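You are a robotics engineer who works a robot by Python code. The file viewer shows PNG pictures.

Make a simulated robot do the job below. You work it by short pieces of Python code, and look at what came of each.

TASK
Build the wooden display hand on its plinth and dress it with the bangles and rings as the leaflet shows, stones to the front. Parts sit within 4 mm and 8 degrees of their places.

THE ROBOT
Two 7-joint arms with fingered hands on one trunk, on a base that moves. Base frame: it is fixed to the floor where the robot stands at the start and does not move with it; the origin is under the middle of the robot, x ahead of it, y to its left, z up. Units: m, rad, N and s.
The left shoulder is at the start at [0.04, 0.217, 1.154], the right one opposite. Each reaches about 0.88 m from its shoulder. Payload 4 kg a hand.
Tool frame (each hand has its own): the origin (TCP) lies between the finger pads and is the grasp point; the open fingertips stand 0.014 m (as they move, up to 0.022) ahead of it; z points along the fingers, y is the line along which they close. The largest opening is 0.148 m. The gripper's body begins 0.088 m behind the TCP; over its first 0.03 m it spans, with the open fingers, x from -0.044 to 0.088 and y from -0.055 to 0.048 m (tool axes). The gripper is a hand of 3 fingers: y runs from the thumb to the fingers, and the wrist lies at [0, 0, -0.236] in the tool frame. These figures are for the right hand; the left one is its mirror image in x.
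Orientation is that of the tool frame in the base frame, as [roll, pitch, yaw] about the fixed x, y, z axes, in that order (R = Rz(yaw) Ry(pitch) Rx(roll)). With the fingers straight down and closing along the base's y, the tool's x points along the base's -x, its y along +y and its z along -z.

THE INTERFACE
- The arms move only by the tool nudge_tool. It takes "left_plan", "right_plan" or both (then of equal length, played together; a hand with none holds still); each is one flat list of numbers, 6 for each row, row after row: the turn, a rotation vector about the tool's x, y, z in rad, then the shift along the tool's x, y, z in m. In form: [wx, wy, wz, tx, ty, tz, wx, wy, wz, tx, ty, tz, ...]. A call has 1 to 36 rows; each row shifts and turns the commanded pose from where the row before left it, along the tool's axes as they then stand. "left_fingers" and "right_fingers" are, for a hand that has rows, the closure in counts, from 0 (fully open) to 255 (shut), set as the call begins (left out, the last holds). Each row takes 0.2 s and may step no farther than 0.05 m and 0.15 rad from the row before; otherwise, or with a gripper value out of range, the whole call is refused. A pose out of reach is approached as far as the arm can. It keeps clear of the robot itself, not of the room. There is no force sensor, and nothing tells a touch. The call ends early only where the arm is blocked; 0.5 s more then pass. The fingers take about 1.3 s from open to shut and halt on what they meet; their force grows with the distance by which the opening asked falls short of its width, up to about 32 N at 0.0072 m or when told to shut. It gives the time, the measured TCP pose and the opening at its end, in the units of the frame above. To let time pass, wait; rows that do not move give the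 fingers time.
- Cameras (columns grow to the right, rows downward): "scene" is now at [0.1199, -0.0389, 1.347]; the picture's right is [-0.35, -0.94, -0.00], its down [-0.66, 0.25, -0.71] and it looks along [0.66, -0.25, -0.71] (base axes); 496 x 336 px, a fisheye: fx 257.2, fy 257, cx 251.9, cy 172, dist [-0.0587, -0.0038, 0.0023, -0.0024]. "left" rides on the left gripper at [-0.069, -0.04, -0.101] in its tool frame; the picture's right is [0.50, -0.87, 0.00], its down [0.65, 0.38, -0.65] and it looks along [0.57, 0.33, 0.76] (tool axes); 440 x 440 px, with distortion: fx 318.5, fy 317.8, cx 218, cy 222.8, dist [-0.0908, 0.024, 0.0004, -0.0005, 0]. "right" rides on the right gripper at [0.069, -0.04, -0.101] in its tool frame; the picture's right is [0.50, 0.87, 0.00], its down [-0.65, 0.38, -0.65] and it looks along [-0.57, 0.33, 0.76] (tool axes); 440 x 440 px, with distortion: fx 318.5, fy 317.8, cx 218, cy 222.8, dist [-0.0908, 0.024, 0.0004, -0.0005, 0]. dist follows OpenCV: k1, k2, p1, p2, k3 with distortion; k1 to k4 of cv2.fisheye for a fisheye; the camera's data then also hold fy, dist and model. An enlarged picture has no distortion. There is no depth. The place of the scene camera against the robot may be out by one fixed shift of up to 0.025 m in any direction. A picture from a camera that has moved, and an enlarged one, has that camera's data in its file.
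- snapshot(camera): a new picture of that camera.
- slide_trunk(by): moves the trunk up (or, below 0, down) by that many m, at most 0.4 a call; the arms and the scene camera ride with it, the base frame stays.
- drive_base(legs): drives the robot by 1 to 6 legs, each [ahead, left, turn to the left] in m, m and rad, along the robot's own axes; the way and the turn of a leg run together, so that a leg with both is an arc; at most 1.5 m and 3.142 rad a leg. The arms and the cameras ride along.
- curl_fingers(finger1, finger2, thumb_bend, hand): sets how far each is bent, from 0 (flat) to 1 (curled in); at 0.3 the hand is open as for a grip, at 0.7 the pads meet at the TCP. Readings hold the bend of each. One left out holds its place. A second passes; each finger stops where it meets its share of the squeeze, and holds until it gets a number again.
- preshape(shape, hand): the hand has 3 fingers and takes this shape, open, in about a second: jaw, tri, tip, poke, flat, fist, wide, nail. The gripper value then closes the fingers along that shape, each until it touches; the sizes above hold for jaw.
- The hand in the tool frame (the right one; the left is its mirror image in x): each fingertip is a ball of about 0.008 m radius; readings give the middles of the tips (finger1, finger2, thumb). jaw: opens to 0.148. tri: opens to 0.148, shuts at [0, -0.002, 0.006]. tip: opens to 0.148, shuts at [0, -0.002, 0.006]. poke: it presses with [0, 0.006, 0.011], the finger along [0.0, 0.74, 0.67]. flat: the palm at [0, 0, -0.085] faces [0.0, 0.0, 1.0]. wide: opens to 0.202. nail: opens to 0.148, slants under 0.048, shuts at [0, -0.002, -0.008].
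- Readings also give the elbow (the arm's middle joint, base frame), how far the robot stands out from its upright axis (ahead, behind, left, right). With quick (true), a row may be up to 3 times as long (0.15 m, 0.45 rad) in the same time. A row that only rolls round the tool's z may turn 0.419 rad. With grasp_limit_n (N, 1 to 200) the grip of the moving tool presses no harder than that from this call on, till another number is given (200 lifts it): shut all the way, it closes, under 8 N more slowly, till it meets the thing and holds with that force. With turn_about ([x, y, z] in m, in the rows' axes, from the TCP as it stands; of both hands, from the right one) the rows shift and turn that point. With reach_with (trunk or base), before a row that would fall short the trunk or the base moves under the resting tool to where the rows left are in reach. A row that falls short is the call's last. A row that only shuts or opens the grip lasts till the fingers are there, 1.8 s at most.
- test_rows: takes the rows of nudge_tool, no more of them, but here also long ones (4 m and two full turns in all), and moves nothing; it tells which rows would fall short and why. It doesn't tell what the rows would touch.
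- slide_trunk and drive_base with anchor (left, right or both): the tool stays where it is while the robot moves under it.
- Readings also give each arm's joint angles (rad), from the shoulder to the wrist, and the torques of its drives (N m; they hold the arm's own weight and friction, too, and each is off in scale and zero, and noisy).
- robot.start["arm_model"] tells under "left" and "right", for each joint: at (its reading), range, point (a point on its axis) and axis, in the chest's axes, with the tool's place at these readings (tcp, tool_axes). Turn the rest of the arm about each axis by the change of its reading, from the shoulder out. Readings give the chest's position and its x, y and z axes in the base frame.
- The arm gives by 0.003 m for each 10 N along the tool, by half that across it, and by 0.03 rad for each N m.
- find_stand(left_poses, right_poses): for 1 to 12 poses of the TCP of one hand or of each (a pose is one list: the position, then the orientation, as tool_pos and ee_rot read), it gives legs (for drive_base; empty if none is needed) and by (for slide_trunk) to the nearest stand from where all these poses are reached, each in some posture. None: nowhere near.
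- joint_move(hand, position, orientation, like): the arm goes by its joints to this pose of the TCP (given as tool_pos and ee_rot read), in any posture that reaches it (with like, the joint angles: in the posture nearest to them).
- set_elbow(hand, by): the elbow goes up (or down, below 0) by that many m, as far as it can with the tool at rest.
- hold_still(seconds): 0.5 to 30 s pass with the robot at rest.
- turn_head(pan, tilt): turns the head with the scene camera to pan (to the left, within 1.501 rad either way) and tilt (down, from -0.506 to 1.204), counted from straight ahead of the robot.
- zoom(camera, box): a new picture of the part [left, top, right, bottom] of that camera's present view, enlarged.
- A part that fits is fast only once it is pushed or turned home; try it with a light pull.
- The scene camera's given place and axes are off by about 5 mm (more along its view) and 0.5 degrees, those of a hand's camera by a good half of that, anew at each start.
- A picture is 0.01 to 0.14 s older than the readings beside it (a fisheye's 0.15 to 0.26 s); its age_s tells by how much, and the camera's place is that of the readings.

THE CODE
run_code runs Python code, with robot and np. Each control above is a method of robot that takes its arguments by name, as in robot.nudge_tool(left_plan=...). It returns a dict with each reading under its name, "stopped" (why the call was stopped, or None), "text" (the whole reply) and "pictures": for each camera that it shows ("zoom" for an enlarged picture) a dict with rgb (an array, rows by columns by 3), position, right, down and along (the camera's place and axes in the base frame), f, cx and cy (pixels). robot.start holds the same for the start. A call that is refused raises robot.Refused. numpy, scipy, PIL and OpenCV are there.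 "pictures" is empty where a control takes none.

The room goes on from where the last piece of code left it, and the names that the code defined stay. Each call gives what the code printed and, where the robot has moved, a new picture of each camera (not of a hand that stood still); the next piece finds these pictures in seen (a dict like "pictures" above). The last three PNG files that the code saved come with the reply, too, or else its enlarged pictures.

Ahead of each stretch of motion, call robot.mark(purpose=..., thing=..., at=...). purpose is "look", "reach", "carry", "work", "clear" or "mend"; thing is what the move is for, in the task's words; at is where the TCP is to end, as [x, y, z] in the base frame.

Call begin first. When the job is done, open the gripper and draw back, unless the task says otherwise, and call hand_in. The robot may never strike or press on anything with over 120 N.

Request:
begin()

```text
The code runs in /workdir/runs/start0.
time_s: 0.0
left_tool_pos: [0.4459, -0.0752, 1.0066]
left_ee_rot: [3.14, -0.001, -3.14]
left_width: 0.1482
left_shape: jaw
left_bend: [0.3, 0.3, 0.3]
left_fingertips: [[-0.071, 0.0408, 0.0061], [0.0712, 0.0409, 0.0059], [-0.0001, -0.0815, 0.0059]]
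left_joint angles: [1.85, 0.044, -1.648, 1.56, -1.868, 1.826, -0.648]
left_joint torques: [16.57, 2.0, 6.15, -0.83, -0.08, -0.08, -0.06]
left_elbow: [0.395, 0.2037, 1.2532]
right_tool_pos: [0.3009, -0.4107, 1.0646]
right_ee_rot: [3.14, -0.003, 3.14]
right_width: 0.1477
right_shape: jaw
right_bend: [0.3, 0.3, 0.3]
right_fingertips: [[0.0711, 0.0414, 0.0056], [-0.0707, 0.0408, 0.0057], [0.0003, -0.0818, 0.0058]]
right_joint angles: [0.072, 1.932, 0.197, 2.203, -1.737, 1.904, 1.614]
right_joint torques: [5.24, 13.53, 5.12, -1.14, -0.05, -0.05, -0.05]
right_elbow: [0.0601, -0.5568, 1.291]
trunk travel left (down, up): [-0.325, 0.181]
robot x, y, heading: [-0.0005, 0.0006, -0.004]
stands out: [0.541, 0.276, 0.276, 0.638]
chest position: [0.0031, -0.0029, 1.1537]
chest axes: [[1.0, 0.0, -0.0036], [0.0, 1.0, 0.0022], [0.0036, -0.0022, 1.0]]
head pan, tilt: [-0.361, 0.782]
at 0 s; pictures: scene, right, left
```

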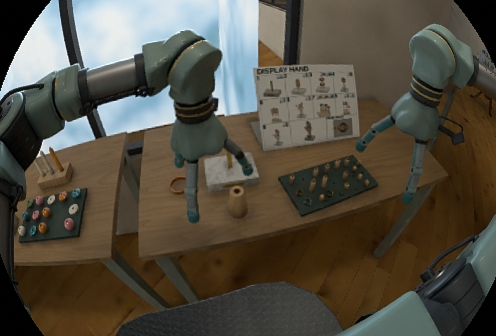

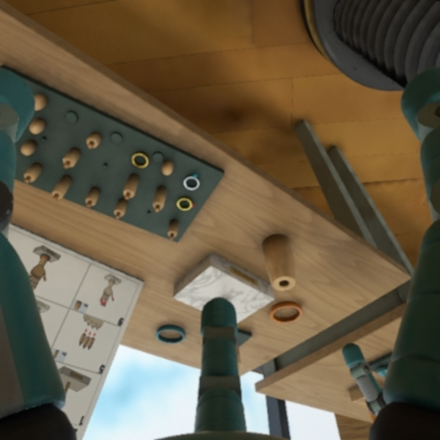

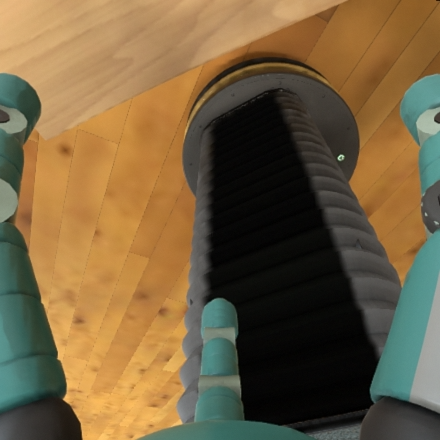

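```python
import numpy as np, cv2
from PIL import Image
print(robot.start.keys())
print({k:(v if k!='rgb' else v.shape) for k,v in robot.start['pictures']['scene'].items()})
def Z(cam,box,name):
    r=robot.zoom(camera=cam,box=box); p=r['pictures']['zoom']
    Image.fromarray(p['rgb']).save(name+'.png'); print(name,{k:(v if k!='rgb' else v.shape) for k,v in p.items()})
    return p
z1=Z('scene',[245,55,370,155],'leaf')
z2=Z('scene',[270,145,385,225],'tray')
z3=Z('scene',[160,135,275,230],'plinth')
```

```text
dict_keys(['stopped', 'text', 'time_s', 'left_tool_pos', 'left_ee_rot', 'left_width', 'left_shape', 'left_bend', 'left_fingertips', 'left_joint angles', 'left_joint torques', 'left_elbow', 'right_tool_pos', 'right_ee_rot', 'right_width', 'right_shape', 'right_bend', 'right_fingertips', 'right_joint angles', 'right_joint torques', 'right_elbow', 'trunk travel left (down, up)', 'robot x, y, heading', 'stands out', 'chest position', 'chest axes', 'head pan, tilt', 'pictures', 'arm_model'])
{'position': array([ 0.1199, -0.0389,  1.347 ]), 'right': array([-3.532e-01, -9.356e-01, -8.000e-04]), 'down': array([-0.6622,  0.2506, -0.7062]), 'along': array([ 0.6608, -0.2489, -0.7081]), 'f': 257.2, 'cx': 251.9, 'cy': 172.0, 'fy': 257.0, 'dist': array([-0.0587, -0.0038,  0.0023, -0.0024]), 'model': 'fisheye', 'age_s': 0.194, 'rgb': (336, 496, 3)}
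leaf {'position': array([ 0.1199, -0.0389,  1.347 ]), 'right': array([-3.532e-01, -9.356e-01, -8.000e-04]), 'down': array([-0.6622,  0.2506, -0.7062]), 'along': array([ 0.6608, -0.2489, -0.7081]), 'f': 847.3, 'cx': 24.6, 'cy': 509.3, 'age_s': 0.194, 'rgb': (496, 496, 3)}
tray {'position': array([ 0.1199, -0.0389,  1.347 ]), 'right': array([-3.532e-01, -9.356e-01, -8.000e-04]), 'down': array([-0.6622,  0.2506, -0.7062]), 'along': array([ 0.6608, -0.2489, -0.7081]), 'f': 949.1, 'cx': -67.0, 'cy': 192.1, 'age_s': 0.194, 'rgb': (496, 496, 3)}
plinth {'position': array([ 0.1199, -0.0389,  1.347 ]), 'right': array([-3.532e-01, -9.356e-01, -8.000e-04]), 'down': array([-0.6622,  0.2506, -0.7062]), 'along': array([ 0.6608, -0.2489, -0.7081]), 'f': 1039.6, 'cx': 400.1, 'cy': 201.1, 'age_s': 0.194, 'rgb': (496, 496, 3)}
at 0 s; pictures: leaf.png, tray.png, plinth.png
```

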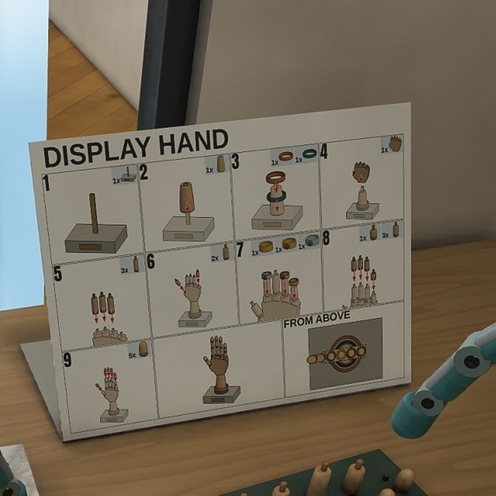

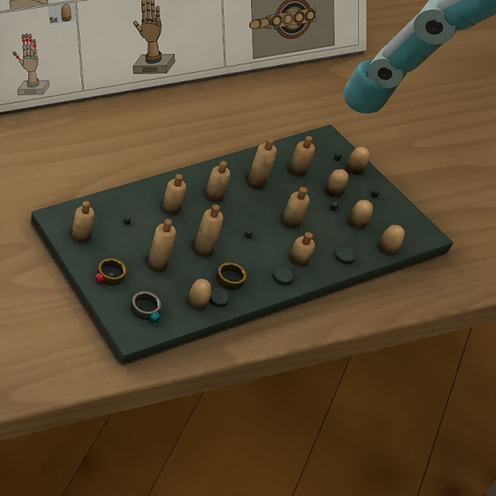

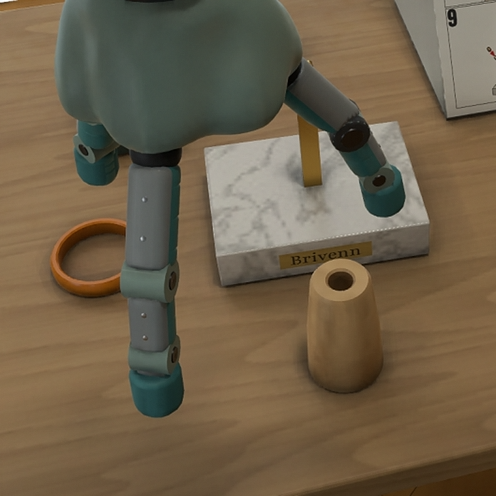

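```python
za=Z('scene',[255,70,305,120],'l1')
zb=Z('scene',[305,65,355,115],'l2')
zc=Z('scene',[260,105,310,155],'l3')
```

```text
l1 {'position': array([ 0.1199, -0.0389,  1.347 ]), 'right': array([-3.532e-01, -9.356e-01, -8.000e-04]), 'down': array([-0.6622,  0.2506, -0.7062]), 'along': array([ 0.6608, -0.2489, -0.7081]), 'f': 1850.3, 'cx': 28.4, 'cy': 837.5, 'age_s': 0.194, 'rgb': (496, 496, 3)}
l2 {'position': array([ 0.1199, -0.0389,  1.347 ]), 'right': array([-3.532e-01, -9.356e-01, -8.000e-04]), 'down': array([-0.6622,  0.2506, -0.7062]), 'along': array([ 0.6608, -0.2489, -0.7081]), 'f': 1850.3, 'cx': -380.5, 'cy': 907.1, 'age_s': 0.194, 'rgb': (496, 496, 3)}
l3 {'position': array([ 0.1199, -0.0389,  1.347 ]), 'right': array([-3.532e-01, -9.356e-01, -8.000e-04]), 'down': array([-0.6622,  0.2506, -0.7062]), 'along': array([ 0.6608, -0.2489, -0.7081]), 'f': 1850.3, 'cx': -0.7, 'cy': 561.9, 'age_s': 0.194, 'rgb': (496, 496, 3)}
at 0 s; pictures: l1.png, l2.png, l3.png
```

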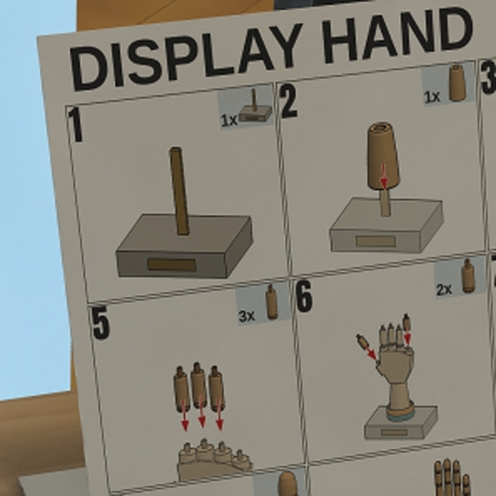

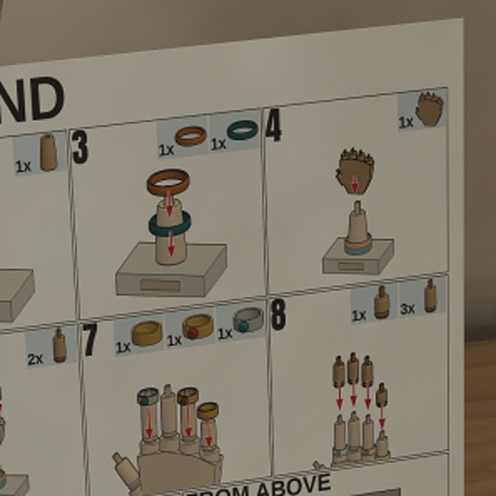

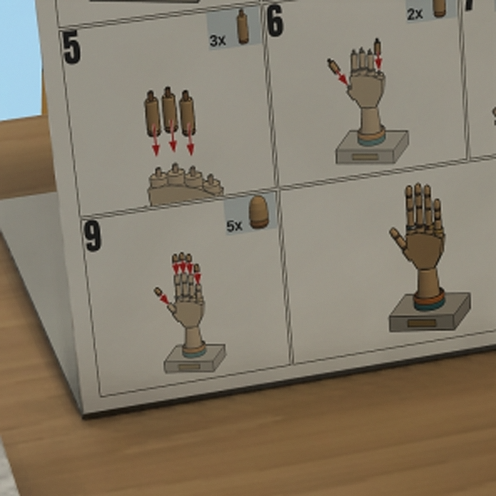

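```python
za=Z('scene',[310,100,360,150],'l4')
zb=Z('scene',[305,88,335,118],'l5')
zc=Z('scene',[325,110,355,140],'l6')
```

```text
l4 {'position': array([ 0.1199, -0.0389,  1.347 ]), 'right': array([-3.532e-01, -9.356e-01, -8.000e-04]), 'down': array([-0.6622,  0.2506, -0.7062]), 'along': array([ 0.6608, -0.2489, -0.7081]), 'f': 1850.3, 'cx': -400.0, 'cy': 618.1, 'age_s': 0.194, 'rgb': (496, 496, 3)}
l5 {'position': array([ 0.1199, -0.0389,  1.347 ]), 'right': array([-3.532e-01, -9.356e-01, -8.000e-04]), 'down': array([-0.6622,  0.2506, -0.7062]), 'along': array([ 0.6608, -0.2489, -0.7081]), 'f': 1850.3, 'cx': -276.7, 'cy': 779.9, 'age_s': 0.194, 'rgb': (496, 496, 3)}
l6 {'position': array([ 0.1199, -0.0389,  1.347 ]), 'right': array([-3.532e-01, -9.356e-01, -8.000e-04]), 'down': array([-0.6622,  0.2506, -0.7062]), 'along': array([ 0.6608, -0.2489, -0.7081]), 'f': 1850.3, 'cx': -432.6, 'cy': 612.5, 'age_s': 0.194, 'rgb': (496, 496, 3)}
at 0 s; pictures: l4.png, l5.png, l6.png
```

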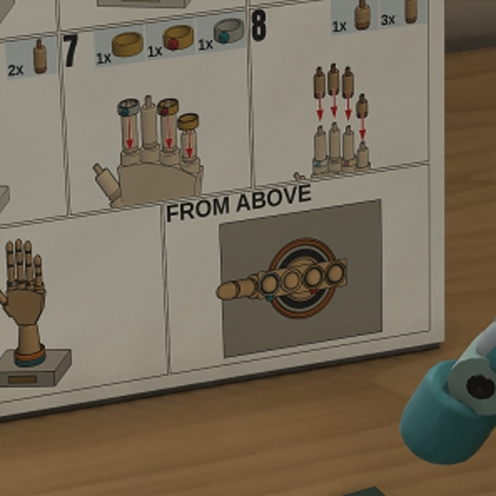

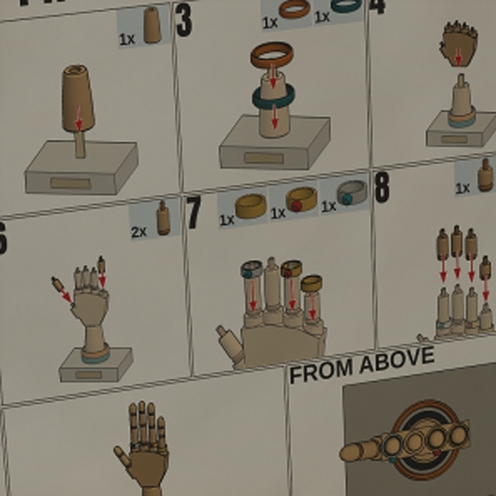

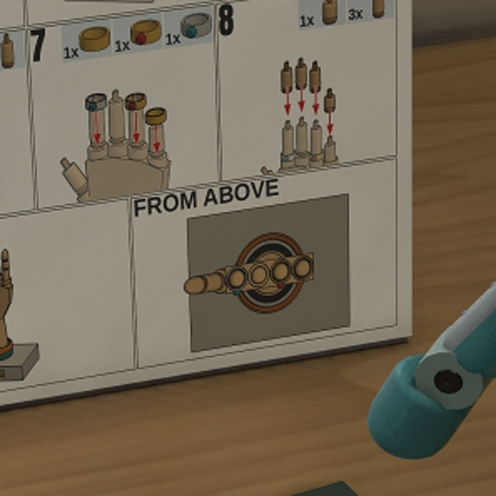

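```python
za=Z('right',[140,220,330,410],'r1')
zb=Z('right',[10,70,230,290],'r2')
zc=Z('scene',[140,90,260,210],'r3')
print(robot.start['arm_model'])
```

```text
r1 {'position': array([ 0.2316, -0.4518,  1.1669]), 'right': array([-4.992e-01,  8.665e-01, -1.000e-04]), 'down': array([0.6553, 0.3776, 0.6542]), 'along': array([ 0.5669,  0.3265, -0.7563]), 'f': 706.8, 'cx': 179.9, 'cy': 6.3, 'age_s': 0.028, 'rgb': (440, 440, 3)}
r2 {'position': array([ 0.2316, -0.4518,  1.1669]), 'right': array([-4.992e-01,  8.665e-01, -1.000e-04]), 'down': array([0.6553, 0.3776, 0.6542]), 'along': array([ 0.5669,  0.3265, -0.7563]), 'f': 604.4, 'cx': 416.5, 'cy': 307.0, 'age_s': 0.028, 'rgb': (440, 440, 3)}
r3 {'position': array([ 0.1199, -0.0389,  1.347 ]), 'right': array([-3.532e-01, -9.356e-01, -8.000e-04]), 'down': array([-0.6622,  0.2506, -0.7062]), 'along': array([ 0.6608, -0.2489, -0.7081]), 'f': 941.3, 'cx': 464.7, 'cy': 342.1, 'age_s': 0.194, 'rgb': (496, 496, 3)}
{'left': {'at': [1.84935, 0.04398, -1.64759, 1.5598, -1.86837, 1.82579, -0.64804], 'range': [[-1.15192, 2.96706], [-0.40143, 2.56563], [-2.56563, 2.56563], [0.03491, 2.51327], [-2.86234, 2.86234], [-2.86234, 2.86234], [-3.00197, 3.00197]], 'point': [[0.0359, 0.1489, 0.0006], [0.0359, 0.2191, 0.0005], [0.141, 0.224, 0.0309], [0.3882, 0.2054, 0.1003], [0.4236, 0.1186, 0.1036], [0.4376, -0.0695, 0.093], [0.4379, -0.0697, 0.038]], 'axis': [[0.0, -1.0, 0.0022], [-0.2785, 0.0021, 0.9604], [-0.9595, -0.0445, -0.2781], [0.2744, 0.0746, -0.9587], [-0.074, 0.9957, 0.0563], [0.6871, 0.525, 0.5023], [-0.0064, 0.0043, 1.0]], 'slides': [False, False, False, False, False, False, False], 'tcp': [0.4391, -0.0705, -0.1427], 'tool_axes': [[-1.0, -0.0003, -0.0064], [-0.0002, 1.0, -0.0043], [0.0064, -0.0043, -1.0]]}, 'right': {'at': [0.07243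, 1.9326, 0.19809, 2.20261, -1.7359, 1.90468, 1.61356], 'range': [[-1.15192, 2.96706], [-0.40143, 2.56563], [-2.56563, 2.56563], [0.03491, 2.51327], [-2.86234, 2.86234], [-2.86234, 2.86234], [-3.00197, 3.00197]], 'point': [[0.0359, -0.1439, 0.0013], [0.0359, -0.214, 0.0014], [0.0329, -0.3164, 0.0403], [0.055, -0.5532, 0.1388], [0.142, -0.5205, 0.1519], [0.2919, -0.4056, 0.1515], [0.2922, -0.4058, 0.0965]], 'axis': [[0.0, -1.0, 0.0022], [-0.9971, -0.0002, -0.0759], [-0.0269, -0.9345, 0.355], [-0.2658, 0.349, 0.8986], [0.7935, 0.6086, -0.0017], [-0.033, 0.8634, -0.5034], [0.0062, -0.0035, -1.0]], 'slides': [False, False, False, False, False, False, False], 'tcp': [0.2934, -0.4064, -0.0841], 'tool_axes': [[-1.0, 0.0011, -0.0062], [0.0011, 1.0, -0.0035], [0.0062, -0.0035, -1.0]]}}
at 0 s; pictures: r1.png, r2.png, r3.png
```

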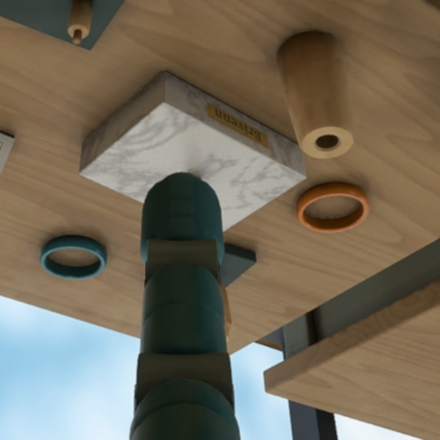

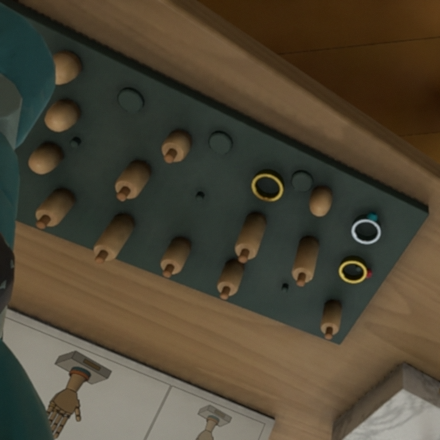

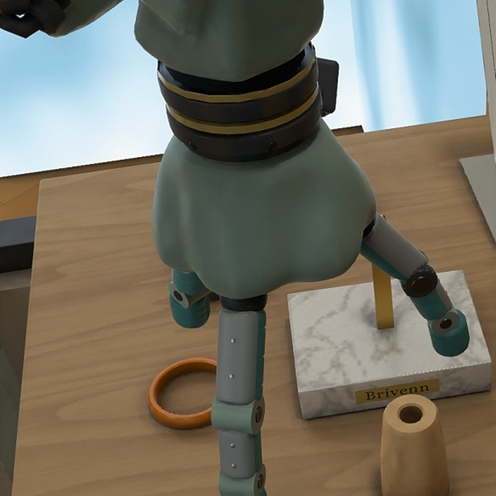

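```python
from scipy.spatial.transform import Rotation as Rot
np.set_printoptions(precision=4,suppress=True,linewidth=160)
def ray(p,u,v):
    fy=p.get('fy',p['f'])
    if 'dist' in p and p['dist'] is not None:
        K=np.array([[p['f'],0,p['cx']],[0,fy,p['cy']],[0,0,1.]])
        pt=np.array([[[u,v]]],float)
        if p.get('model')=='fisheye': x,y=cv2.fisheye.undistortPoints(pt,K,np.array(p['dist'],float))[0,0]
        else: x,y=cv2.undistortPoints(pt,K,np.array(p['dist'],float))[0,0]
    else: x,y=(u-p['cx'])/p['f'],(v-p['cy'])/fy
    d=np.array(p['right'])*x+np.array(p['down'])*y+np.array(p['along'])
    return np.array(p['position'],float),d/np.linalg.norm(d)
def proj(p,P):
    P=np.atleast_2d(np.array(P,float))-p['position']
    C=np.stack([P@p['right'],P@p['down'],P@p['along']],1)
    fy=p.get('fy',p['f'])
    K=np.array([[p['f'],0,p['cx']],[0,fy,p['cy']],[0,0,1.]])
    if 'dist' in p and p['dist'] is not None:
        if p.get('model')=='fisheye': return cv2.fisheye.projectPoints(C[None],np.zeros(3),np.zeros(3),K,np.array(p['dist'],float))[0][0]
        return cv2.projectPoints(C,np.zeros(3),np.zeros(3),K,np.array(p['dist'],float))[0][:,0]
    return np.stack([C[:,0]/C[:,2]*p['f']+p['cx'],C[:,1]/C[:,2]*fy+p['cy']],1)
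def tri(*obs):
    A=np.zeros((3,3));b=np.zeros(3);rs=[ray(*o) for o in obs]
    for o,d in rs:
        M=np.eye(3)-np.outer(d,d);A+=M;b+=M@o
    P=np.linalg.solve(A,b)
    return P,[round(float(np.linalg.norm(np.cross(P-o,d))),4) for o,d in rs]
def onz(p,u,v,z):
    o,d=ray(p,u,v); return o+d*(z-o[2])/d[2]
r1,r2=za,zb
for n,o in dict(fore=((z3,340,280),(r1,327,141)),gold=((z2,231,273),(r2,267,186)),silver=((z2,146,303),(r2,366,230)),red=((z2,112,269),(r2,353,271)),
  orange=((z3,99,254),(r1,333,208)),trayNL=((z2,122,356),(r2,428,212)),trayFL=((z2,32,213),(r2,339,343)),
  plFL=((z3,217,256),(r1,306,177)),plFR=((z3,431,225),(r1,164,103)),plBR=((z3,398,122),(r1,80,174)),plFRb=((z3,428,254),(r1,165,71))).items():
    print(n,*tri(*o))
print(onz(r1,73,255,0.76))
```

```text
fore [ 0.5347 -0.1547  0.8436] [0.0017, 0.0017]
gold [ 0.4916 -0.4349  0.7612] [0.0037, 0.0037]
silver [ 0.4858 -0.3532  0.7668] [0.0034, 0.0034]
red [ 0.5259 -0.3446  0.7678] [0.0025, 0.0025]
orange [ 0.6897 -0.0115  0.7644] [0.0011, 0.0011]
trayNL [ 0.4525 -0.316   0.7584] [0.0043, 0.0043]
trayFL [ 0.6147 -0.3161  0.758 ] [0.0009, 0.0009]
plFL [ 0.6324 -0.0917  0.7908] [0.0007, 0.0007]
plFR [ 0.6105 -0.2481  0.788 ] [0.0004, 0.0004]
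plBR [ 0.7299 -0.2668  0.7878] [0.0011, 0.0011]
plFRb [ 0.6124 -0.2475  0.7522] [0.0009, 0.0009]
[ 0.9068 -0.1979  0.76  ]
at 0 s; pictures: none, as the robot has not moved
```

```python
S0=robot.start['pictures']['scene'];L0=robot.start['pictures']['left'];R0=robot.start['pictures']['right']
for n,uv in dict(FL=(139,254),FR=(448,175),BL=(144,131),mid=(300,224),t2FR=(110,258),t2BR=(127,133),leafL=(262,150),leafR=(360,136)).items(): print(n,onz(S0,*uv,0.75))
for uv in [(157,262),(198,302),(375,255),(170,310)]: print('leg',onz(S0,*uv,0.0))
print(L0['position'],L0['along'])
for uv in [(183,150),(270,58),(358,140),(205,125),(285,88)]: print(uv,onz(L0,*uv,0.1),onz(L0,*uv,0.2),onz(L0,*uv,0.3))
print('table edge L',onz(L0,45,137,0.75),onz(L0,345,2,0.75))
for uv in [(185,380),(215,420),(370,400),(395,290)]: print(uv,onz(L0,*uv,0.9),onz(L0,*uv,0.8))
print(robot.find_stand(left_poses=[[0.9,-0.2,0.765,np.pi,0,np.pi],[0.68,-0.18,1.0,np.pi,0,np.pi]],right_poses=[[0.68,-0.18,1.1,np.pi,0,np.pi],[0.48,-0.35,0.77,np.pi,0,np.pi],[0.6,-0.58,0.77,np.pi,0,np.pi]])['text'])
za=Z('scene',[222,175,252,205],'a')
zb=Z('scene',[275,165,325,215],'b')
zc=Z('scene',[320,150,370,200],'c')
```

```text
FL [0.4896 0.1524 0.75  ]
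FR [ 0.3621 -1.0295  0.75  ]
BL [1.076  0.0986 0.75  ]
mid [ 0.4371 -0.302   0.75  ]
t2FR [0.4976 0.2477 0.75  ]
t2BR [1.0996 0.1808 0.75  ]
leafL [ 0.7688 -0.3222  0.75  ]
leafR [ 0.7162 -0.7481  0.75  ]
leg [0.869  0.2827 0.    ]
leg [0.5589 0.1049 0.    ]
leg [ 0.4205 -0.9721  0.    ]
leg [0.5505 0.271  0.    ]
[ 0.5136 -0.1149  1.1077] [-0.5662  0.3284 -0.7561]
(183, 150) [0.1136 0.2594 0.1   ] [0.1533 0.2223 0.2   ] [0.193  0.1851 0.3   ]
(270, 58) [ 0.2386 -0.1318  0.1   ] [ 0.2659 -0.1301  0.2   ] [ 0.2932 -0.1284  0.3   ]
(358, 140) [-0.1541 -0.2907  0.1   ] [-0.0879 -0.2733  0.2   ] [-0.0216 -0.2558  0.3   ]
(205, 125) [0.154  0.1441 0.1   ] [0.1897 0.1184 0.2   ] [0.2254 0.0927 0.3   ]
(285, 88) [ 0.1353 -0.1357  0.1   ] [ 0.1728 -0.1336  0.2   ] [ 0.2104 -0.1316  0.3   ]
table edge L [0.4744 0.1551 0.75  ] [ 0.4278 -0.2059  0.75  ]
(185, 380) [0.1011 0.1838 0.9   ] [-0.0976  0.3277  0.8   ]
(215, 420) [-0.0925  0.2429  0.9   ] [-0.3843  0.4152  0.8   ]
(370, 400) [-0.1516 -0.0504  0.9   ] [-0.4718 -0.0193  0.8   ]
(395, 290) [ 0.1764 -0.1439  0.9   ] [ 0.0141 -0.1579  0.8   ]
legs: None
by: None
a {'position': array([ 0.1199, -0.0389,  1.347 ]), 'right': array([-0.3532, -0.9356, -0.0008]), 'down': array([-0.6622,  0.2506, -0.7062]), 'along': array([ 0.6608, -0.2489, -0.7081]), 'f': 1850.3, 'cx': 356.0, 'cy': 116.5, 'age_s': 0.194, 'rgb': (496, 496, 3)}
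b {'position': array([ 0.1199, -0.0389,  1.347 ]), 'right': array([-0.3532, -0.9356, -0.0008]), 'down': array([-0.6622,  0.2506, -0.7062]), 'along': array([ 0.6608, -0.2489, -0.7081]), 'f': 1850.3, 'cx': -110.4, 'cy': 112.0, 'age_s': 0.194, 'rgb': (496, 496, 3)}
c {'position': array([ 0.1199, -0.0389,  1.347 ]), 'right': array([-0.3532, -0.9356, -0.0008]), 'down': array([-0.6622,  0.2506, -0.7062]), 'along': array([ 0.6608, -0.2489, -0.7081]), 'f': 1850.3, 'cx': -471.1, 'cy': 223.8, 'age_s': 0.194, 'rgb': (496, 496, 3)}
at 0 s; pictures: scene, a.png, b.png, c.png
```

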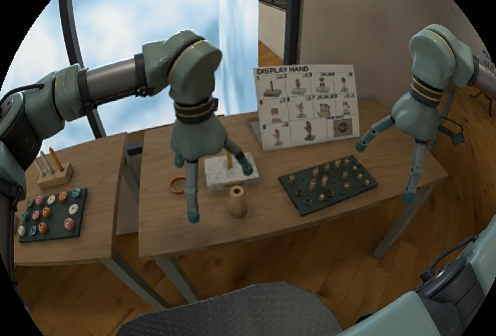

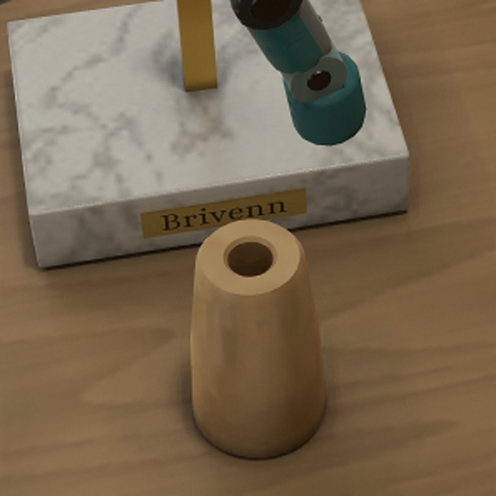

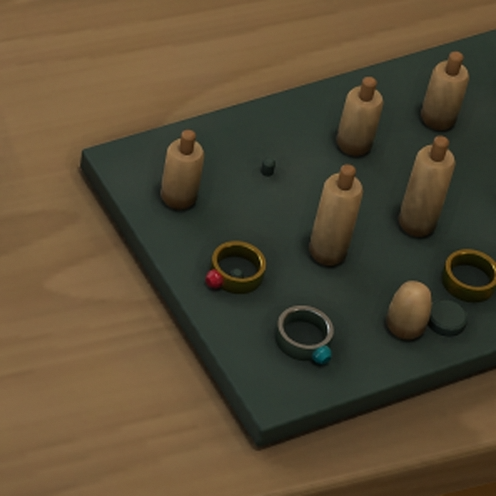

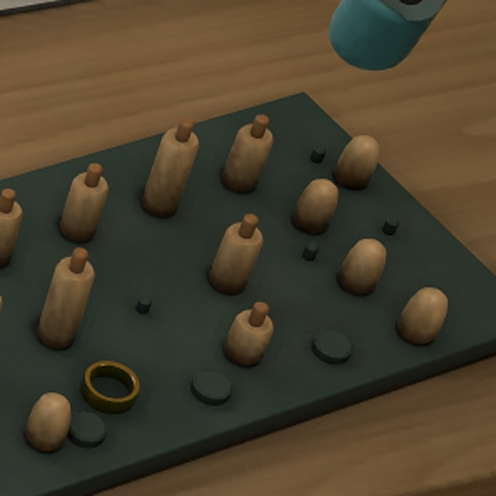

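```python
from scipy.spatial.transform import Slerp
from scipy.optimize import least_squares
AM=robot.start['arm_model']
def fk(h,q):
    m=AM[h];R=np.eye(3);t=np.zeros(3);pts=[]
    for i in range(7):
        a=np.array(m['axis'][i]);a=a/np.linalg.norm(a);p=np.array(m['point'][i])
        pts.append(R@p+t)
        Ri=Rot.from_rotvec(a*(q[i]-m['at'][i])).as_matrix()
        t=R@(p-Ri@p)+t;R=R@Ri
    return R@np.array(m['tcp'])+t,R@np.array(m['tool_axes']).T,pts
st=robot.start
def chest(s): return np.array(s['chest position']),np.array(s['chest axes']).T
def ik(h,P,R,cp,cR,q0):
    lo,hi=np.array(AM[h]['range']).T
    Pl=cR.T@(P-cp);Rl=cR.T@R
    def f(q):
        p,r,_=fk(h,q);return np.r_[p-Pl,0.3*Rot.from_matrix(Rl.T@r).as_rotvec(),0.001*(q-q0)]
    s=least_squares(f,np.clip(q0,lo+0.03,hi-0.03),bounds=(lo+0.02,hi-0.02));return s.x,np.linalg.norm(s.fun[:6])
def pose(h,s=None):
    s=s or st
    return np.array(s[h+'_tool_pos'],float),Rot.from_euler('xyz',s[h+'_ee_rot']).as_matrix()
def down(yaw_deg): # tool x azimuth
    return Rot.from_euler('xyz',[np.pi,0,np.radians(yaw_deg)]).as_matrix()
CMD={h:pose(h) for h in('left','right')}
def mkrows(start,wps,step=0.035,rstep=0.13,n=None):
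    # wps: list of (P,R[,step]); returns list of poses
    out=[];P0,R0_=start
    for w in wps:
        P1=np.array(w[0],float);R1=R0_ if w[1] is None else w[1];s=w[2] if len(w)>2 else step
        rv=Rot.from_matrix(R0_.T@R1).as_rotvec()
        k=max(1,int(np.ceil(np.linalg.norm(P1-P0)/s-1e-6)),int(np.ceil(np.linalg.norm(rv)/rstep-1e-6)))
        for i in range(1,k+1): out.append((P0+(P1-P0)*i/k,R0_@Rot.from_rotvec(rv*i/k).as_matrix()))
        P0,R0_=P1,R1
    return out
def torows(start,poses):
    rows=[];P0,Ra=start
    for P,R in poses:
        rows+=list(Rot.from_matrix(Ra.T@R).as_rotvec())+list(Ra.T@(P-P0));P0,Ra=P,R
    return [float(x) for x in rows]
for h in('left','right'):
    p,r,_=fk(h,np.array(st[h+'_joint angles']));cp,cR=chest(st);print(h,cR@p+cp,pose(h)[0])
for yaw in (0,-30,-60):
  for mid in (90,-90):
    ps=mkrows(CMD['left'],[([0.45,0.06,1.04],down(mid)),([0.42,0.2,1.07],down(yaw))])
    print(yaw,mid,len(ps),robot.test_rows(left_plan=torows(CMD['left'],ps))['text'])
    q=np.array(st['left_joint angles'])
    for P,R in ps:q,e=ik('left',P,R,cp,cR,q)
    print(q,e)
```

```text
left [ 0.4416 -0.0729  1.0094] [ 0.4459 -0.0752  1.0066]
right [ 0.2962 -0.4093  1.0671] [ 0.3009 -0.4107  1.0646]
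0 90 26 left hand would fall short: row 19, 20, 21, 22, 23, 24, 25, 26 (row 19: joint 7 at its end (1 is at the shoulder); short by 0.01 m and 0.105 rad; another posture of the arm reaches the last pose; with reach_with the robot looks for a place from which the rows are in reach)
left fingertips at the last pose, as now bent (base frame): [[0.348, 0.161, 1.065], [0.49, 0.161, 1.065], [0.419, 0.284, 1.065]]
[ 2.6069  0.3552 -2.5456  2.4933 -1.8087  0.7809 -2.982 ] 0.13792023545065776
0 -90 26 every row is in reach
left fingertips at the last pose, as now bent (base frame): [[0.348, 0.161, 1.065], [0.49, 0.161, 1.065], [0.419, 0.284, 1.065]]
[ 1.8012  0.7593 -1.3671  1.9772 -2.1149  2.3134  1.9964] 5.485400742296409e-07
-30 90 30 left hand would fall short: row 19, 20, 21, 22, 23, 24, 25, 26, 27, 28, 29, 30 (row 19: joint 7 at its end (1 is at the shoulder); short by 0.007 m and 0.105 rad; another posture of the arm reaches the last pose; with reach_with the robot looks for a place from which the rows are in reach)
left fingertips at the last pose, as now bent (base frame): [[0.337, 0.202, 1.066], [0.46, 0.131, 1.066], [0.46, 0.273, 1.066]]
[ 2.5835  0.1242 -2.5456  2.4933 -2.052   0.6327 -2.982 ] 0.18426049375401435
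-30 -90 22 every row is in reach
left fingertips at the last pose, as now bent (base frame): [[0.337, 0.202, 1.065], [0.46, 0.131, 1.065], [0.46, 0.273, 1.065]]
[ 1.8544  0.7658 -1.4409  1.9773 -2.0451  2.2334  1.5094] 4.880489204069115e-07
-60 90 34 left hand would fall short: row 19, 20, 21, 22, 23, 24, 25, 26, 27, 28, 29, 30, 31, 32, 33, 34 (row 19: joint 7 at its end (1 is at the shoulder); short by 0.005 m and 0.105 rad; another posture of the arm reaches the last pose; with reach_with the robot looks for a place from which the rows are in reach)
left fingertips at the last pose, as now bent (base frame): [[0.348, 0.243, 1.064], [0.419, 0.12, 1.065], [0.49, 0.243, 1.065]]
[ 2.7666 -0.215  -2.5456  2.4933 -2.2123  0.3026 -2.982 ] 0.22435867219629127
-60 -90 18 every row is in reach
left fingertips at the last pose, as now bent (base frame): [[0.348, 0.243, 1.065], [0.419, 0.12, 1.065], [0.49, 0.243, 1.065]]
[ 1.9021  0.7691 -1.5068  1.9774 -1.9877  2.1663  1.0129] 3.817075829250689e-07
at 0 s; pictures: scene
```

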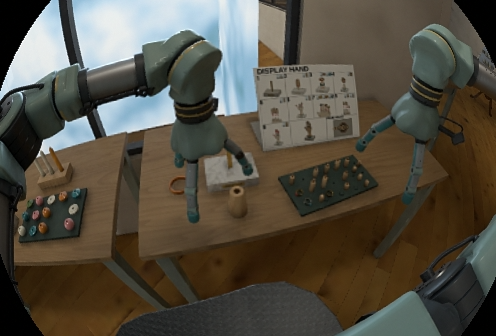

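```python
LOG=[]
def rep(r,hs=('left','right')):
    global st
    st=r
    for h in hs:
        P,R=pose(h,r);dP=P-CMD[h][0];dR=Rot.from_matrix(R@CMD[h][1].T).as_rotvec()
        print(h,'t',r['time_s'],'pos',P,'err mm',np.round(dP*1e3,1),'rot err',np.round(dR,3),'w',r[h+'_width'],'q',r[h+'_joint angles'])
    if r['stopped']:print('STOPPED',r['stopped'])
def play(h,poses,f=None,**kw):
    r=None
    for i in range(0,len(poses),36):
        ch=poses[i:i+36];a={h+'_plan':torows(CMD[h],ch)}
        if f is not None:a[h+'_fingers']=int(f)
        r=robot.nudge_tool(**a,**kw);CMD[h]=ch[-1];LOG.append((h,f,ch[-1],r))
        if r['stopped']:break
    rep(r,(h,));return r
def go(h,wps,f=None,purpose=None,thing=None,step=0.04,rstep=0.14,**kw):
    ps=mkrows(CMD[h],wps,step,rstep)
    if purpose: robot.mark(purpose=purpose,thing=thing,at=[float(x) for x in ps[-1][0]])
    return play(h,ps,f,**kw)
r=go('left',[([0.44,0.11,1.045],down(-90)),([0.42,0.23,1.07],down(-30))],purpose='look',thing='palm and plinth')
print(r['text']);print(r['pictures'].keys())
```

```text
left t 5.3 pos [0.419  0.2307 1.0702] err mm [-1.   0.7  0.2] rot err [-0.003 -0.    -0.003] w 0.1482 q [1.88, 0.853, -1.466, 1.998, -2.039, 2.234, 1.438]
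time_s: 5.3
left_tool_pos: [0.419, 0.2307, 1.0702]
left_ee_rot: [3.139, -0.002, -0.527]
left_width: 0.1482
left_shape: jaw
left_bend: [0.3, 0.3, 0.3]
left_fingertips: [[-0.071, 0.0408, 0.0061], [0.0712, 0.0409, 0.0059], [-0.0001, -0.0815, 0.0059]]
left_joint angles: [1.88, 0.853, -1.466, 1.998, -2.039, 2.234, 1.438]
left_joint torques: [13.76, -1.78, 5.85, -0.61, -0.08, 0.15, -0.02]
left_elbow: [0.2871, 0.4698, 1.2402]
right_tool_pos: [0.3013, -0.4105, 1.0647]
right_ee_rot: [3.138, -0.003, 3.14]
right_width: 0.1477
right_shape: jaw
right_bend: [0.3, 0.3, 0.3]
right_fingertips: [[0.0711, 0.0414, 0.0056], [-0.0707, 0.0408, 0.0057], [0.0003, -0.0818, 0.0058]]
right_joint angles: [0.072, 1.929, 0.192, 2.199, -1.74, 1.902, 1.609]
right_joint torques: [5.6, 13.4, 5.29, -1.58, 0.01, -0.02, -0.04]
right_elbow: [0.0591, -0.556, 1.2901]
left joints allow a turn about the tool's z of: [4.538, -1.92]
trunk travel left (down, up): [-0.325, 0.181]
robot x, y, heading: [-0.0005, 0.0006, -0.004]
stands out: [0.476, 0.276, 0.538, 0.637]
chest position: [0.003, -0.0006, 1.1548]
chest axes: [[1.0, 0.0, -0.0032], [0.0, 1.0, 0.0007], [0.0032, -0.0007, 1.0]]
head pan, tilt: [-0.361, 0.782]
dict_keys([])
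at 5 s; pictures: scene, left
```

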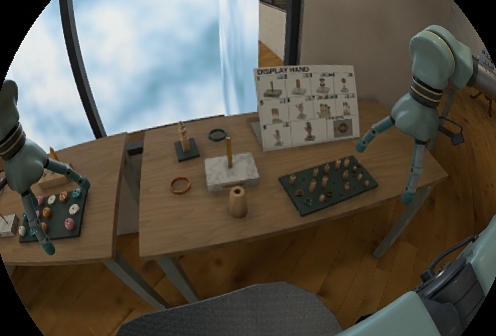

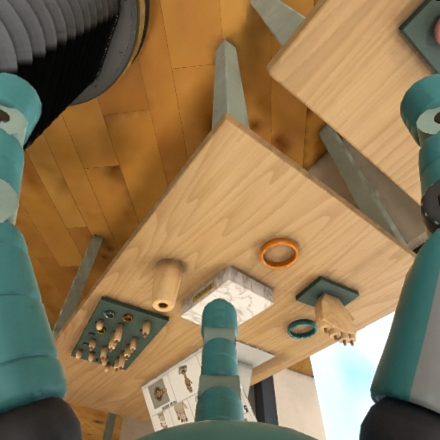

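```python
def Z(cam,box,name=None,show=True):
    r=robot.zoom(camera=cam,box=[int(round(b)) for b in box]); p=r['pictures']['zoom']
    if name: Image.fromarray(p['rgb']).save(name+'.png')
    return p
S1=seen['scene'];L1=seen['left']
a1=Z('scene',[165,115,235,175],'a')
b1=Z('left',[275,265,375,365],'b')
c1=Z('scene',[200,130,262,195],'c')
```

```text
at 5 s; pictures: a.png, b.png, c.png
```

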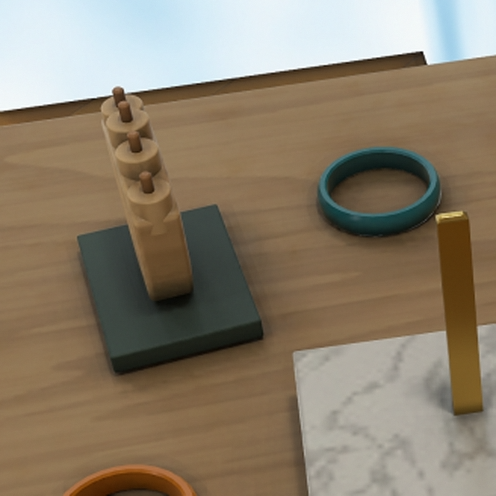

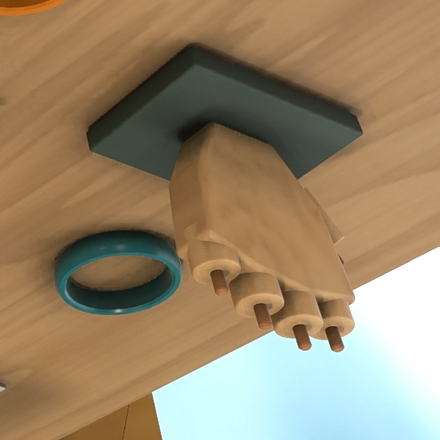

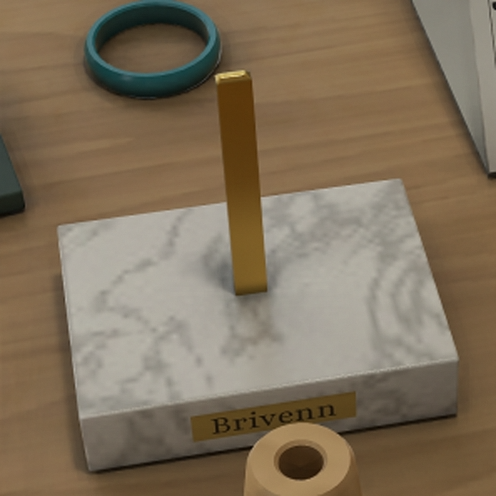

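```python
for n,o in dict(p4=((a1,146,175),(b1,222,291)),p3=((a1,135,135),(b1,265,326)),p2=((a1,124,104),(b1,304,346)),p1=((a1,118,90),(b1,337,347)),
   teal=((a1,379,180),(b1,119,285),(r1,73,263)),stFL=((a1,114,359),(b1,194,58)),stBL=((a1,78,237),(b1,362,135)),stFR=((a1,263,325),(b1,89,150)),
   fore=((z3,340,280),(r1,327,141),(L1,163,305)),orange=((S1,180.5,184),(r1,333,211),(L1,280,255))).items():
    print(n,*tri(*o))
print('rod base',onz(c1,251,290,0.787))
o,d=ray(c1,233,76);B=onz(c1,251,290,0.787);print('rod top',o+d*(B[0]-o[0])/d[0])
print('table corner',onz(L1,227,116,0.75),onz(L1,57,345,0.75), tri((S1,139,254),(L1,227,116)))
for lp in ([[0.9,-0.2,0.765,np.pi,0,-0.5]],[[0.9,-0.2,0.765,np.pi,0,-0.5],[0.68,-0.18,1.0,np.pi,0,-0.5]]):
    print(robot.find_stand(left_poses=lp)['text'])
print(robot.find_stand(right_poses=[[0.9,-0.2,0.765,np.pi,0,np.pi]])['text'])
```

```text
p4 [ 0.8174 -0.0625  0.8669] [0.0023, 0.0023]
p3 [ 0.8383 -0.0625  0.8771] [0.0028, 0.0028]
p2 [ 0.8589 -0.0616  0.8817] [0.0024, 0.0024]
p1 [ 0.8804 -0.061   0.8768] [0.0025, 0.0025]
teal [ 0.8994 -0.1966  0.7734] [0.0052, 0.0031, 0.0028]
stFL [ 0.7997 -0.0254  0.7724] [0.001, 0.001]
stBL [ 0.9017 -0.0228  0.7789] [0.003, 0.003]
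stFR [ 0.7966 -0.102   0.7765] [0.0027, 0.0027]
fore [ 0.5313 -0.1562  0.8474] [0.0029, 0.0023, 0.0016]
orange [ 0.6892 -0.0133  0.7694] [0.0003, 0.0019, 0.0016]
rod base [ 0.6838 -0.1793  0.787 ]
rod top [ 0.6838 -0.179   0.9037]
table corner [0.4756 0.1568 0.75  ] [ 0.3978 -0.6305  0.75  ] (array([0.4801, 0.1547, 0.7554]), [0.0065, 0.0065])
legs: [[0.225, -0.075, 0.0], [0.0, 0.0, -1.047]]
by: -0.2
legs: [[0.225, -0.075, 0.0], [0.0, 0.0, -1.047]]
by: -0.2
legs: [[0.225, -0.075, 0.0], [0.0, 0.0, 0.524]]
by: -0.2
at 5 s; pictures: scene
```

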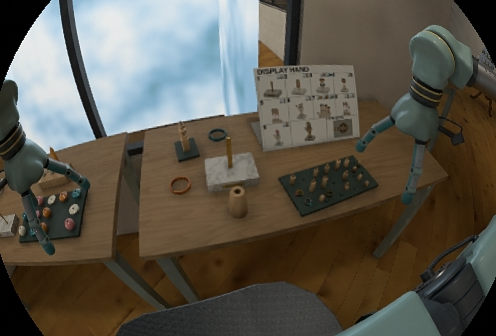

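```python
for p,uvs in ((L0,[(186,350),(195,250),(203,140),(395,290),(345,185),(292,92),(213,250),(212,150),(330,240),(290,120)]),(L1,[(30,145),(70,103),(100,68),(119,20)])):
    for uv in uvs:
        o,d=ray(p,*uv);n=np.array([-d[1],d[0]]);n/=np.linalg.norm(n);c=n@o[:2]
        if c<0:n,c=-n,-c
        t=-(o[:2]@d[:2])/(d[:2]@d[:2])
        print(uv,'normal',n,'support',round(c,3),'z',round((o+d*t)[2],2))
Image.fromarray(L0['rgb']).resize((880,880)).save('a.png')
Image.fromarray(np.clip((L1['rgb'][:200,:200]/255.)**0.6*255,0,255).astype('uint8')).resize((800,800)).save('b.png')
```

```text
(186, 350) normal [0.5897 0.8076] support 0.21 z 0.86
(195, 250) normal [0.5856 0.8106] support 0.208 z 0.64
(203, 140) normal [0.5889 0.8082] support 0.21 z 0.13
(395, 290) normal [ 0.0858 -0.9963] support 0.159 z 0.8
(345, 185) normal [ 0.0983 -0.9952] support 0.165 z 0.51
(292, 92) normal [ 0.0874 -0.9962] support 0.159 z -0.15
(213, 250) normal [0.5204 0.8539] support 0.169 z 0.62
(212, 150) normal [0.5358 0.8443] support 0.178 z 0.17
(330, 240) normal [-0.0525 -0.9986] support 0.088 z 0.63
(290, 120) normal [-0.012  -0.9999] support 0.109 z 0.04
(30, 145) normal [ 0.9209 -0.3898] support 0.232 z 0.66
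(70, 103) normal [ 0.92   -0.3919] support 0.231 z 0.46
(100, 68) normal [ 0.911  -0.4124] support 0.222 z 0.18
(119, 20) normal [ 0.8201 -0.5722] support 0.139 z -0.37
at 5 s; pictures: a.png, b.png
```

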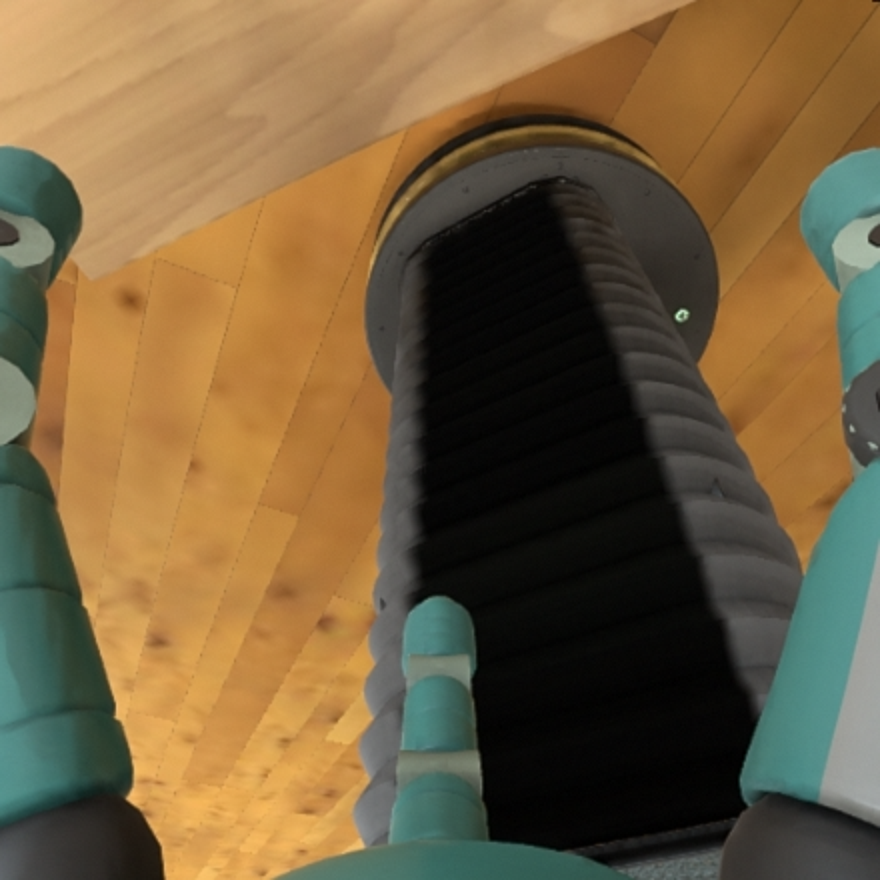

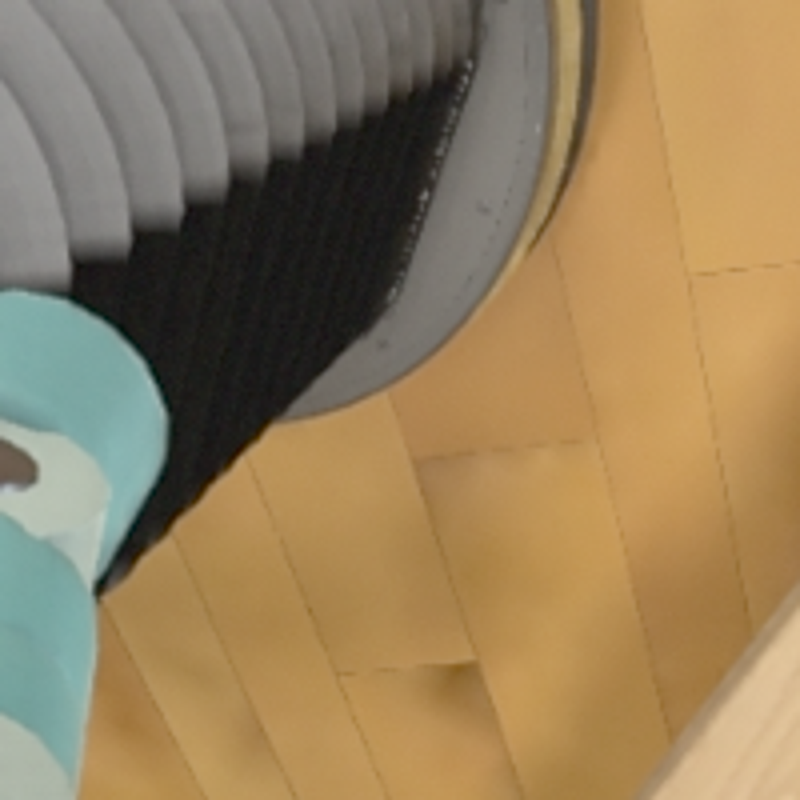

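```python
nv=np.array([0.994,-0.108]);tv=np.array([0.108,0.994])
T=[('fore',[0.533,-0.155,0.83],-85),('foreUp',[0.56,-0.16,1.0],-85),('rod',[0.683,-0.179,1.0],-85),('rodlow',[0.683,-0.179,0.82],-85),('teal',[0.9,-0.197,0.775],-85),('tealUp',[0.88,-0.197,0.9],-85),('orange',[0.689,-0.013,0.775],-85),('palm',[0.85,-0.062,0.84],-178),('palmUp',[0.82,-0.08,0.98],-178),('palmOn',[0.683,-0.179,0.98],-98)]
for hd,tt,dz in ((-25,-0.12,0),(-30,-0.08,0),(-35,-0.05,0),(-45,-0.02,0),(-45,-0.06,0),(-55,-0.02,0)):
    b=nv*0.185+tv*tt;H=np.radians(hd-6.2);cR=Rot.from_euler('z',H).as_matrix();cp=np.r_[b,1.154+dz]
    q=np.array(st['left_joint angles']);print('stand',hd,tt,b)
    s=''
    for n_,P,y in T:
        qq,e=ik('left',np.array(P),down(y),cp,cR,q);s+=f" {n_}:q4={qq[3]:.2f},q7={qq[6]:.1f},e={e*1e3:.0f}"
    print(s)
```

```text
stand -25 -0.12 [ 0.1709 -0.1393]
 fore:q4=2.40,q7=1.7,e=0 foreUp:q4=2.33,q7=1.5,e=0 rod:q4=1.89,q7=1.0,e=0 rodlow:q4=1.88,q7=1.2,e=0 teal:q4=0.37,q7=0.2,e=0 tealUp:q4=0.88,q7=0.4,e=0 orange:q4=2.01,q7=1.1,e=0 palm:q4=1.31,q7=-1.1,e=0 palmUp:q4=1.47,q7=-1.1,e=0 palmOn:q4=1.91,q7=0.8,e=0
stand -30 -0.08 [ 0.1752 -0.0995]
 fore:q4=2.39,q7=1.8,e=0 foreUp:q4=2.31,q7=1.6,e=0 rod:q4=1.90,q7=1.1,e=0 rodlow:q4=1.88,q7=1.3,e=0 teal:q4=0.53,q7=0.3,e=0 tealUp:q4=0.93,q7=0.5,e=0 orange:q4=2.06,q7=1.2,e=0 palm:q4=1.39,q7=-1.0,e=0 palmUp:q4=1.53,q7=-1.0,e=0 palmOn:q4=1.91,q7=0.9,e=0
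stand -35 -0.05 [ 0.1785 -0.0697]
 fore:q4=2.38,q7=1.8,e=0 foreUp:q4=2.32,q7=1.6,e=0 rod:q4=1.92,q7=1.2,e=0 rodlow:q4=1.90,q7=1.3,e=0 teal:q4=0.65,q7=0.5,e=0 tealUp:q4=1.00,q7=0.6,e=0 orange:q4=2.11,q7=1.3,e=0 palm:q4=1.45,q7=-0.9,e=0 palmUp:q4=1.59,q7=-0.9,e=0 palmOn:q4=1.93,q7=1.0,e=0
stand -45 -0.02 [ 0.1817 -0.0399]
 fore:q4=2.44,q7=1.9,e=0 foreUp:q4=2.38,q7=1.7,e=0 rod:q4=2.00,q7=1.3,e=0 rodlow:q4=1.99,q7=1.5,e=0 teal:q4=0.90,q7=0.6,e=0 tealUp:q4=1.17,q7=0.7,e=0 orange:q4=2.20,q7=1.4,e=0 palm:q4=1.58,q7=-0.8,e=0 palmUp:q4=1.70,q7=-0.9,e=0 palmOn:q4=2.02,q7=1.1,e=0
stand -45 -0.06 [ 0.1774 -0.0796]
 fore:q4=2.49,q7=1.8,e=11 foreUp:q4=2.47,q7=1.7,e=0 rod:q4=2.08,q7=1.2,e=0 rodlow:q4=2.07,q7=1.4,e=0 teal:q4=1.01,q7=0.6,e=0 tealUp:q4=1.26,q7=0.7,e=0 orange:q4=2.21,q7=1.3,e=0 palm:q4=1.60,q7=-0.9,e=0 palmUp:q4=1.73,q7=-1.0,e=0 palmOn:q4=2.10,q7=1.0,e=0
stand -55 -0.02 [ 0.1817 -0.0399]
 fore:q4=2.49,q7=1.9,e=18 foreUp:q4=2.49,q7=1.8,e=4 rod:q4=2.14,q7=1.3,e=0 rodlow:q4=2.12,q7=1.5,e=0 teal:q4=1.13,q7=0.8,e=0 tealUp:q4=1.36,q7=0.7,e=0 orange:q4=2.27,q7=1.4,e=0 palm:q4=1.69,q7=-0.8,e=0 palmUp:q4=1.82,q7=-1.0,e=0 palmOn:q4=2.15,q7=1.1,e=0
at 5 s; pictures: none, as the robot has not moved
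```

```python
robot.mark(purpose='reach',thing='forearm',at=[0.646,-0.162,1.07])
r=robot.drive_base(legs=[[0.19,0.006,-0.712]]);print(r['text'])
r=robot.turn_head(pan=0.49,tilt=0.82);st=r
print(r['robot x, y, heading'],r['left_tool_pos'],r['left_ee_rot'],r['right_tool_pos'],r['right_ee_rot'])
```

```text
time_s: 8.2
left_tool_pos: [0.647, -0.1607, 1.07]
left_ee_rot: [3.139, 0.001, -1.239]
left_width: 0.1482
left_shape: jaw
left_bend: [0.3, 0.3, 0.3]
left_fingertips: [[-0.071, 0.0408, 0.0061], [0.0712, 0.0409, 0.0059], [-0.0001, -0.0815, 0.0059]]
left_joint angles: [1.88, 0.853, -1.466, 1.995, -2.039, 2.234, 1.436]
left_joint torques: [13.29, -1.13, 5.65, -0.39, 0.05, 0.02, 0.01]
left_elbow: [0.7061, 0.1074, 1.2393]
right_tool_pos: [0.1368, -0.5676, 1.0644]
right_ee_rot: [3.14, -0.004, 2.427]
right_width: 0.1477
right_shape: jaw
right_bend: [0.3, 0.3, 0.3]
right_fingertips: [[0.0711, 0.0414, 0.0056], [-0.0707, 0.0408, 0.0057], [0.0003, -0.0818, 0.0058]]
right_joint angles: [0.072, 1.929, 0.192, 2.199, -1.74, 1.902, 1.609]
right_joint torques: [5.66, 12.81, 5.4, -1.22, -0.09, -0.04, 0.01]
right_elbow: [-0.1397, -0.5175, 1.292]
trunk travel left (down, up): [-0.326, 0.179]
robot x, y, heading: [0.1737, -0.0584, -0.712]
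stands out: [0.478, 0.276, 0.538, 0.637]
chest position: [0.1789, -0.0636, 1.1559]
chest axes: [[0.7557, -0.6549, -0.004], [0.6549, 0.7557, 0.0008], [0.0025, -0.0032, 1.0]]
head pan, tilt: [-0.361, 0.782]
[0.1737, -0.0584, -0.712] [0.6448, -0.1605, 1.0696] [3.14, -0.001, -1.239] [0.1361, -0.5675, 1.0633] [3.14, -0.002, 2.427]
at 10 s; pictures: scene, right, left
```

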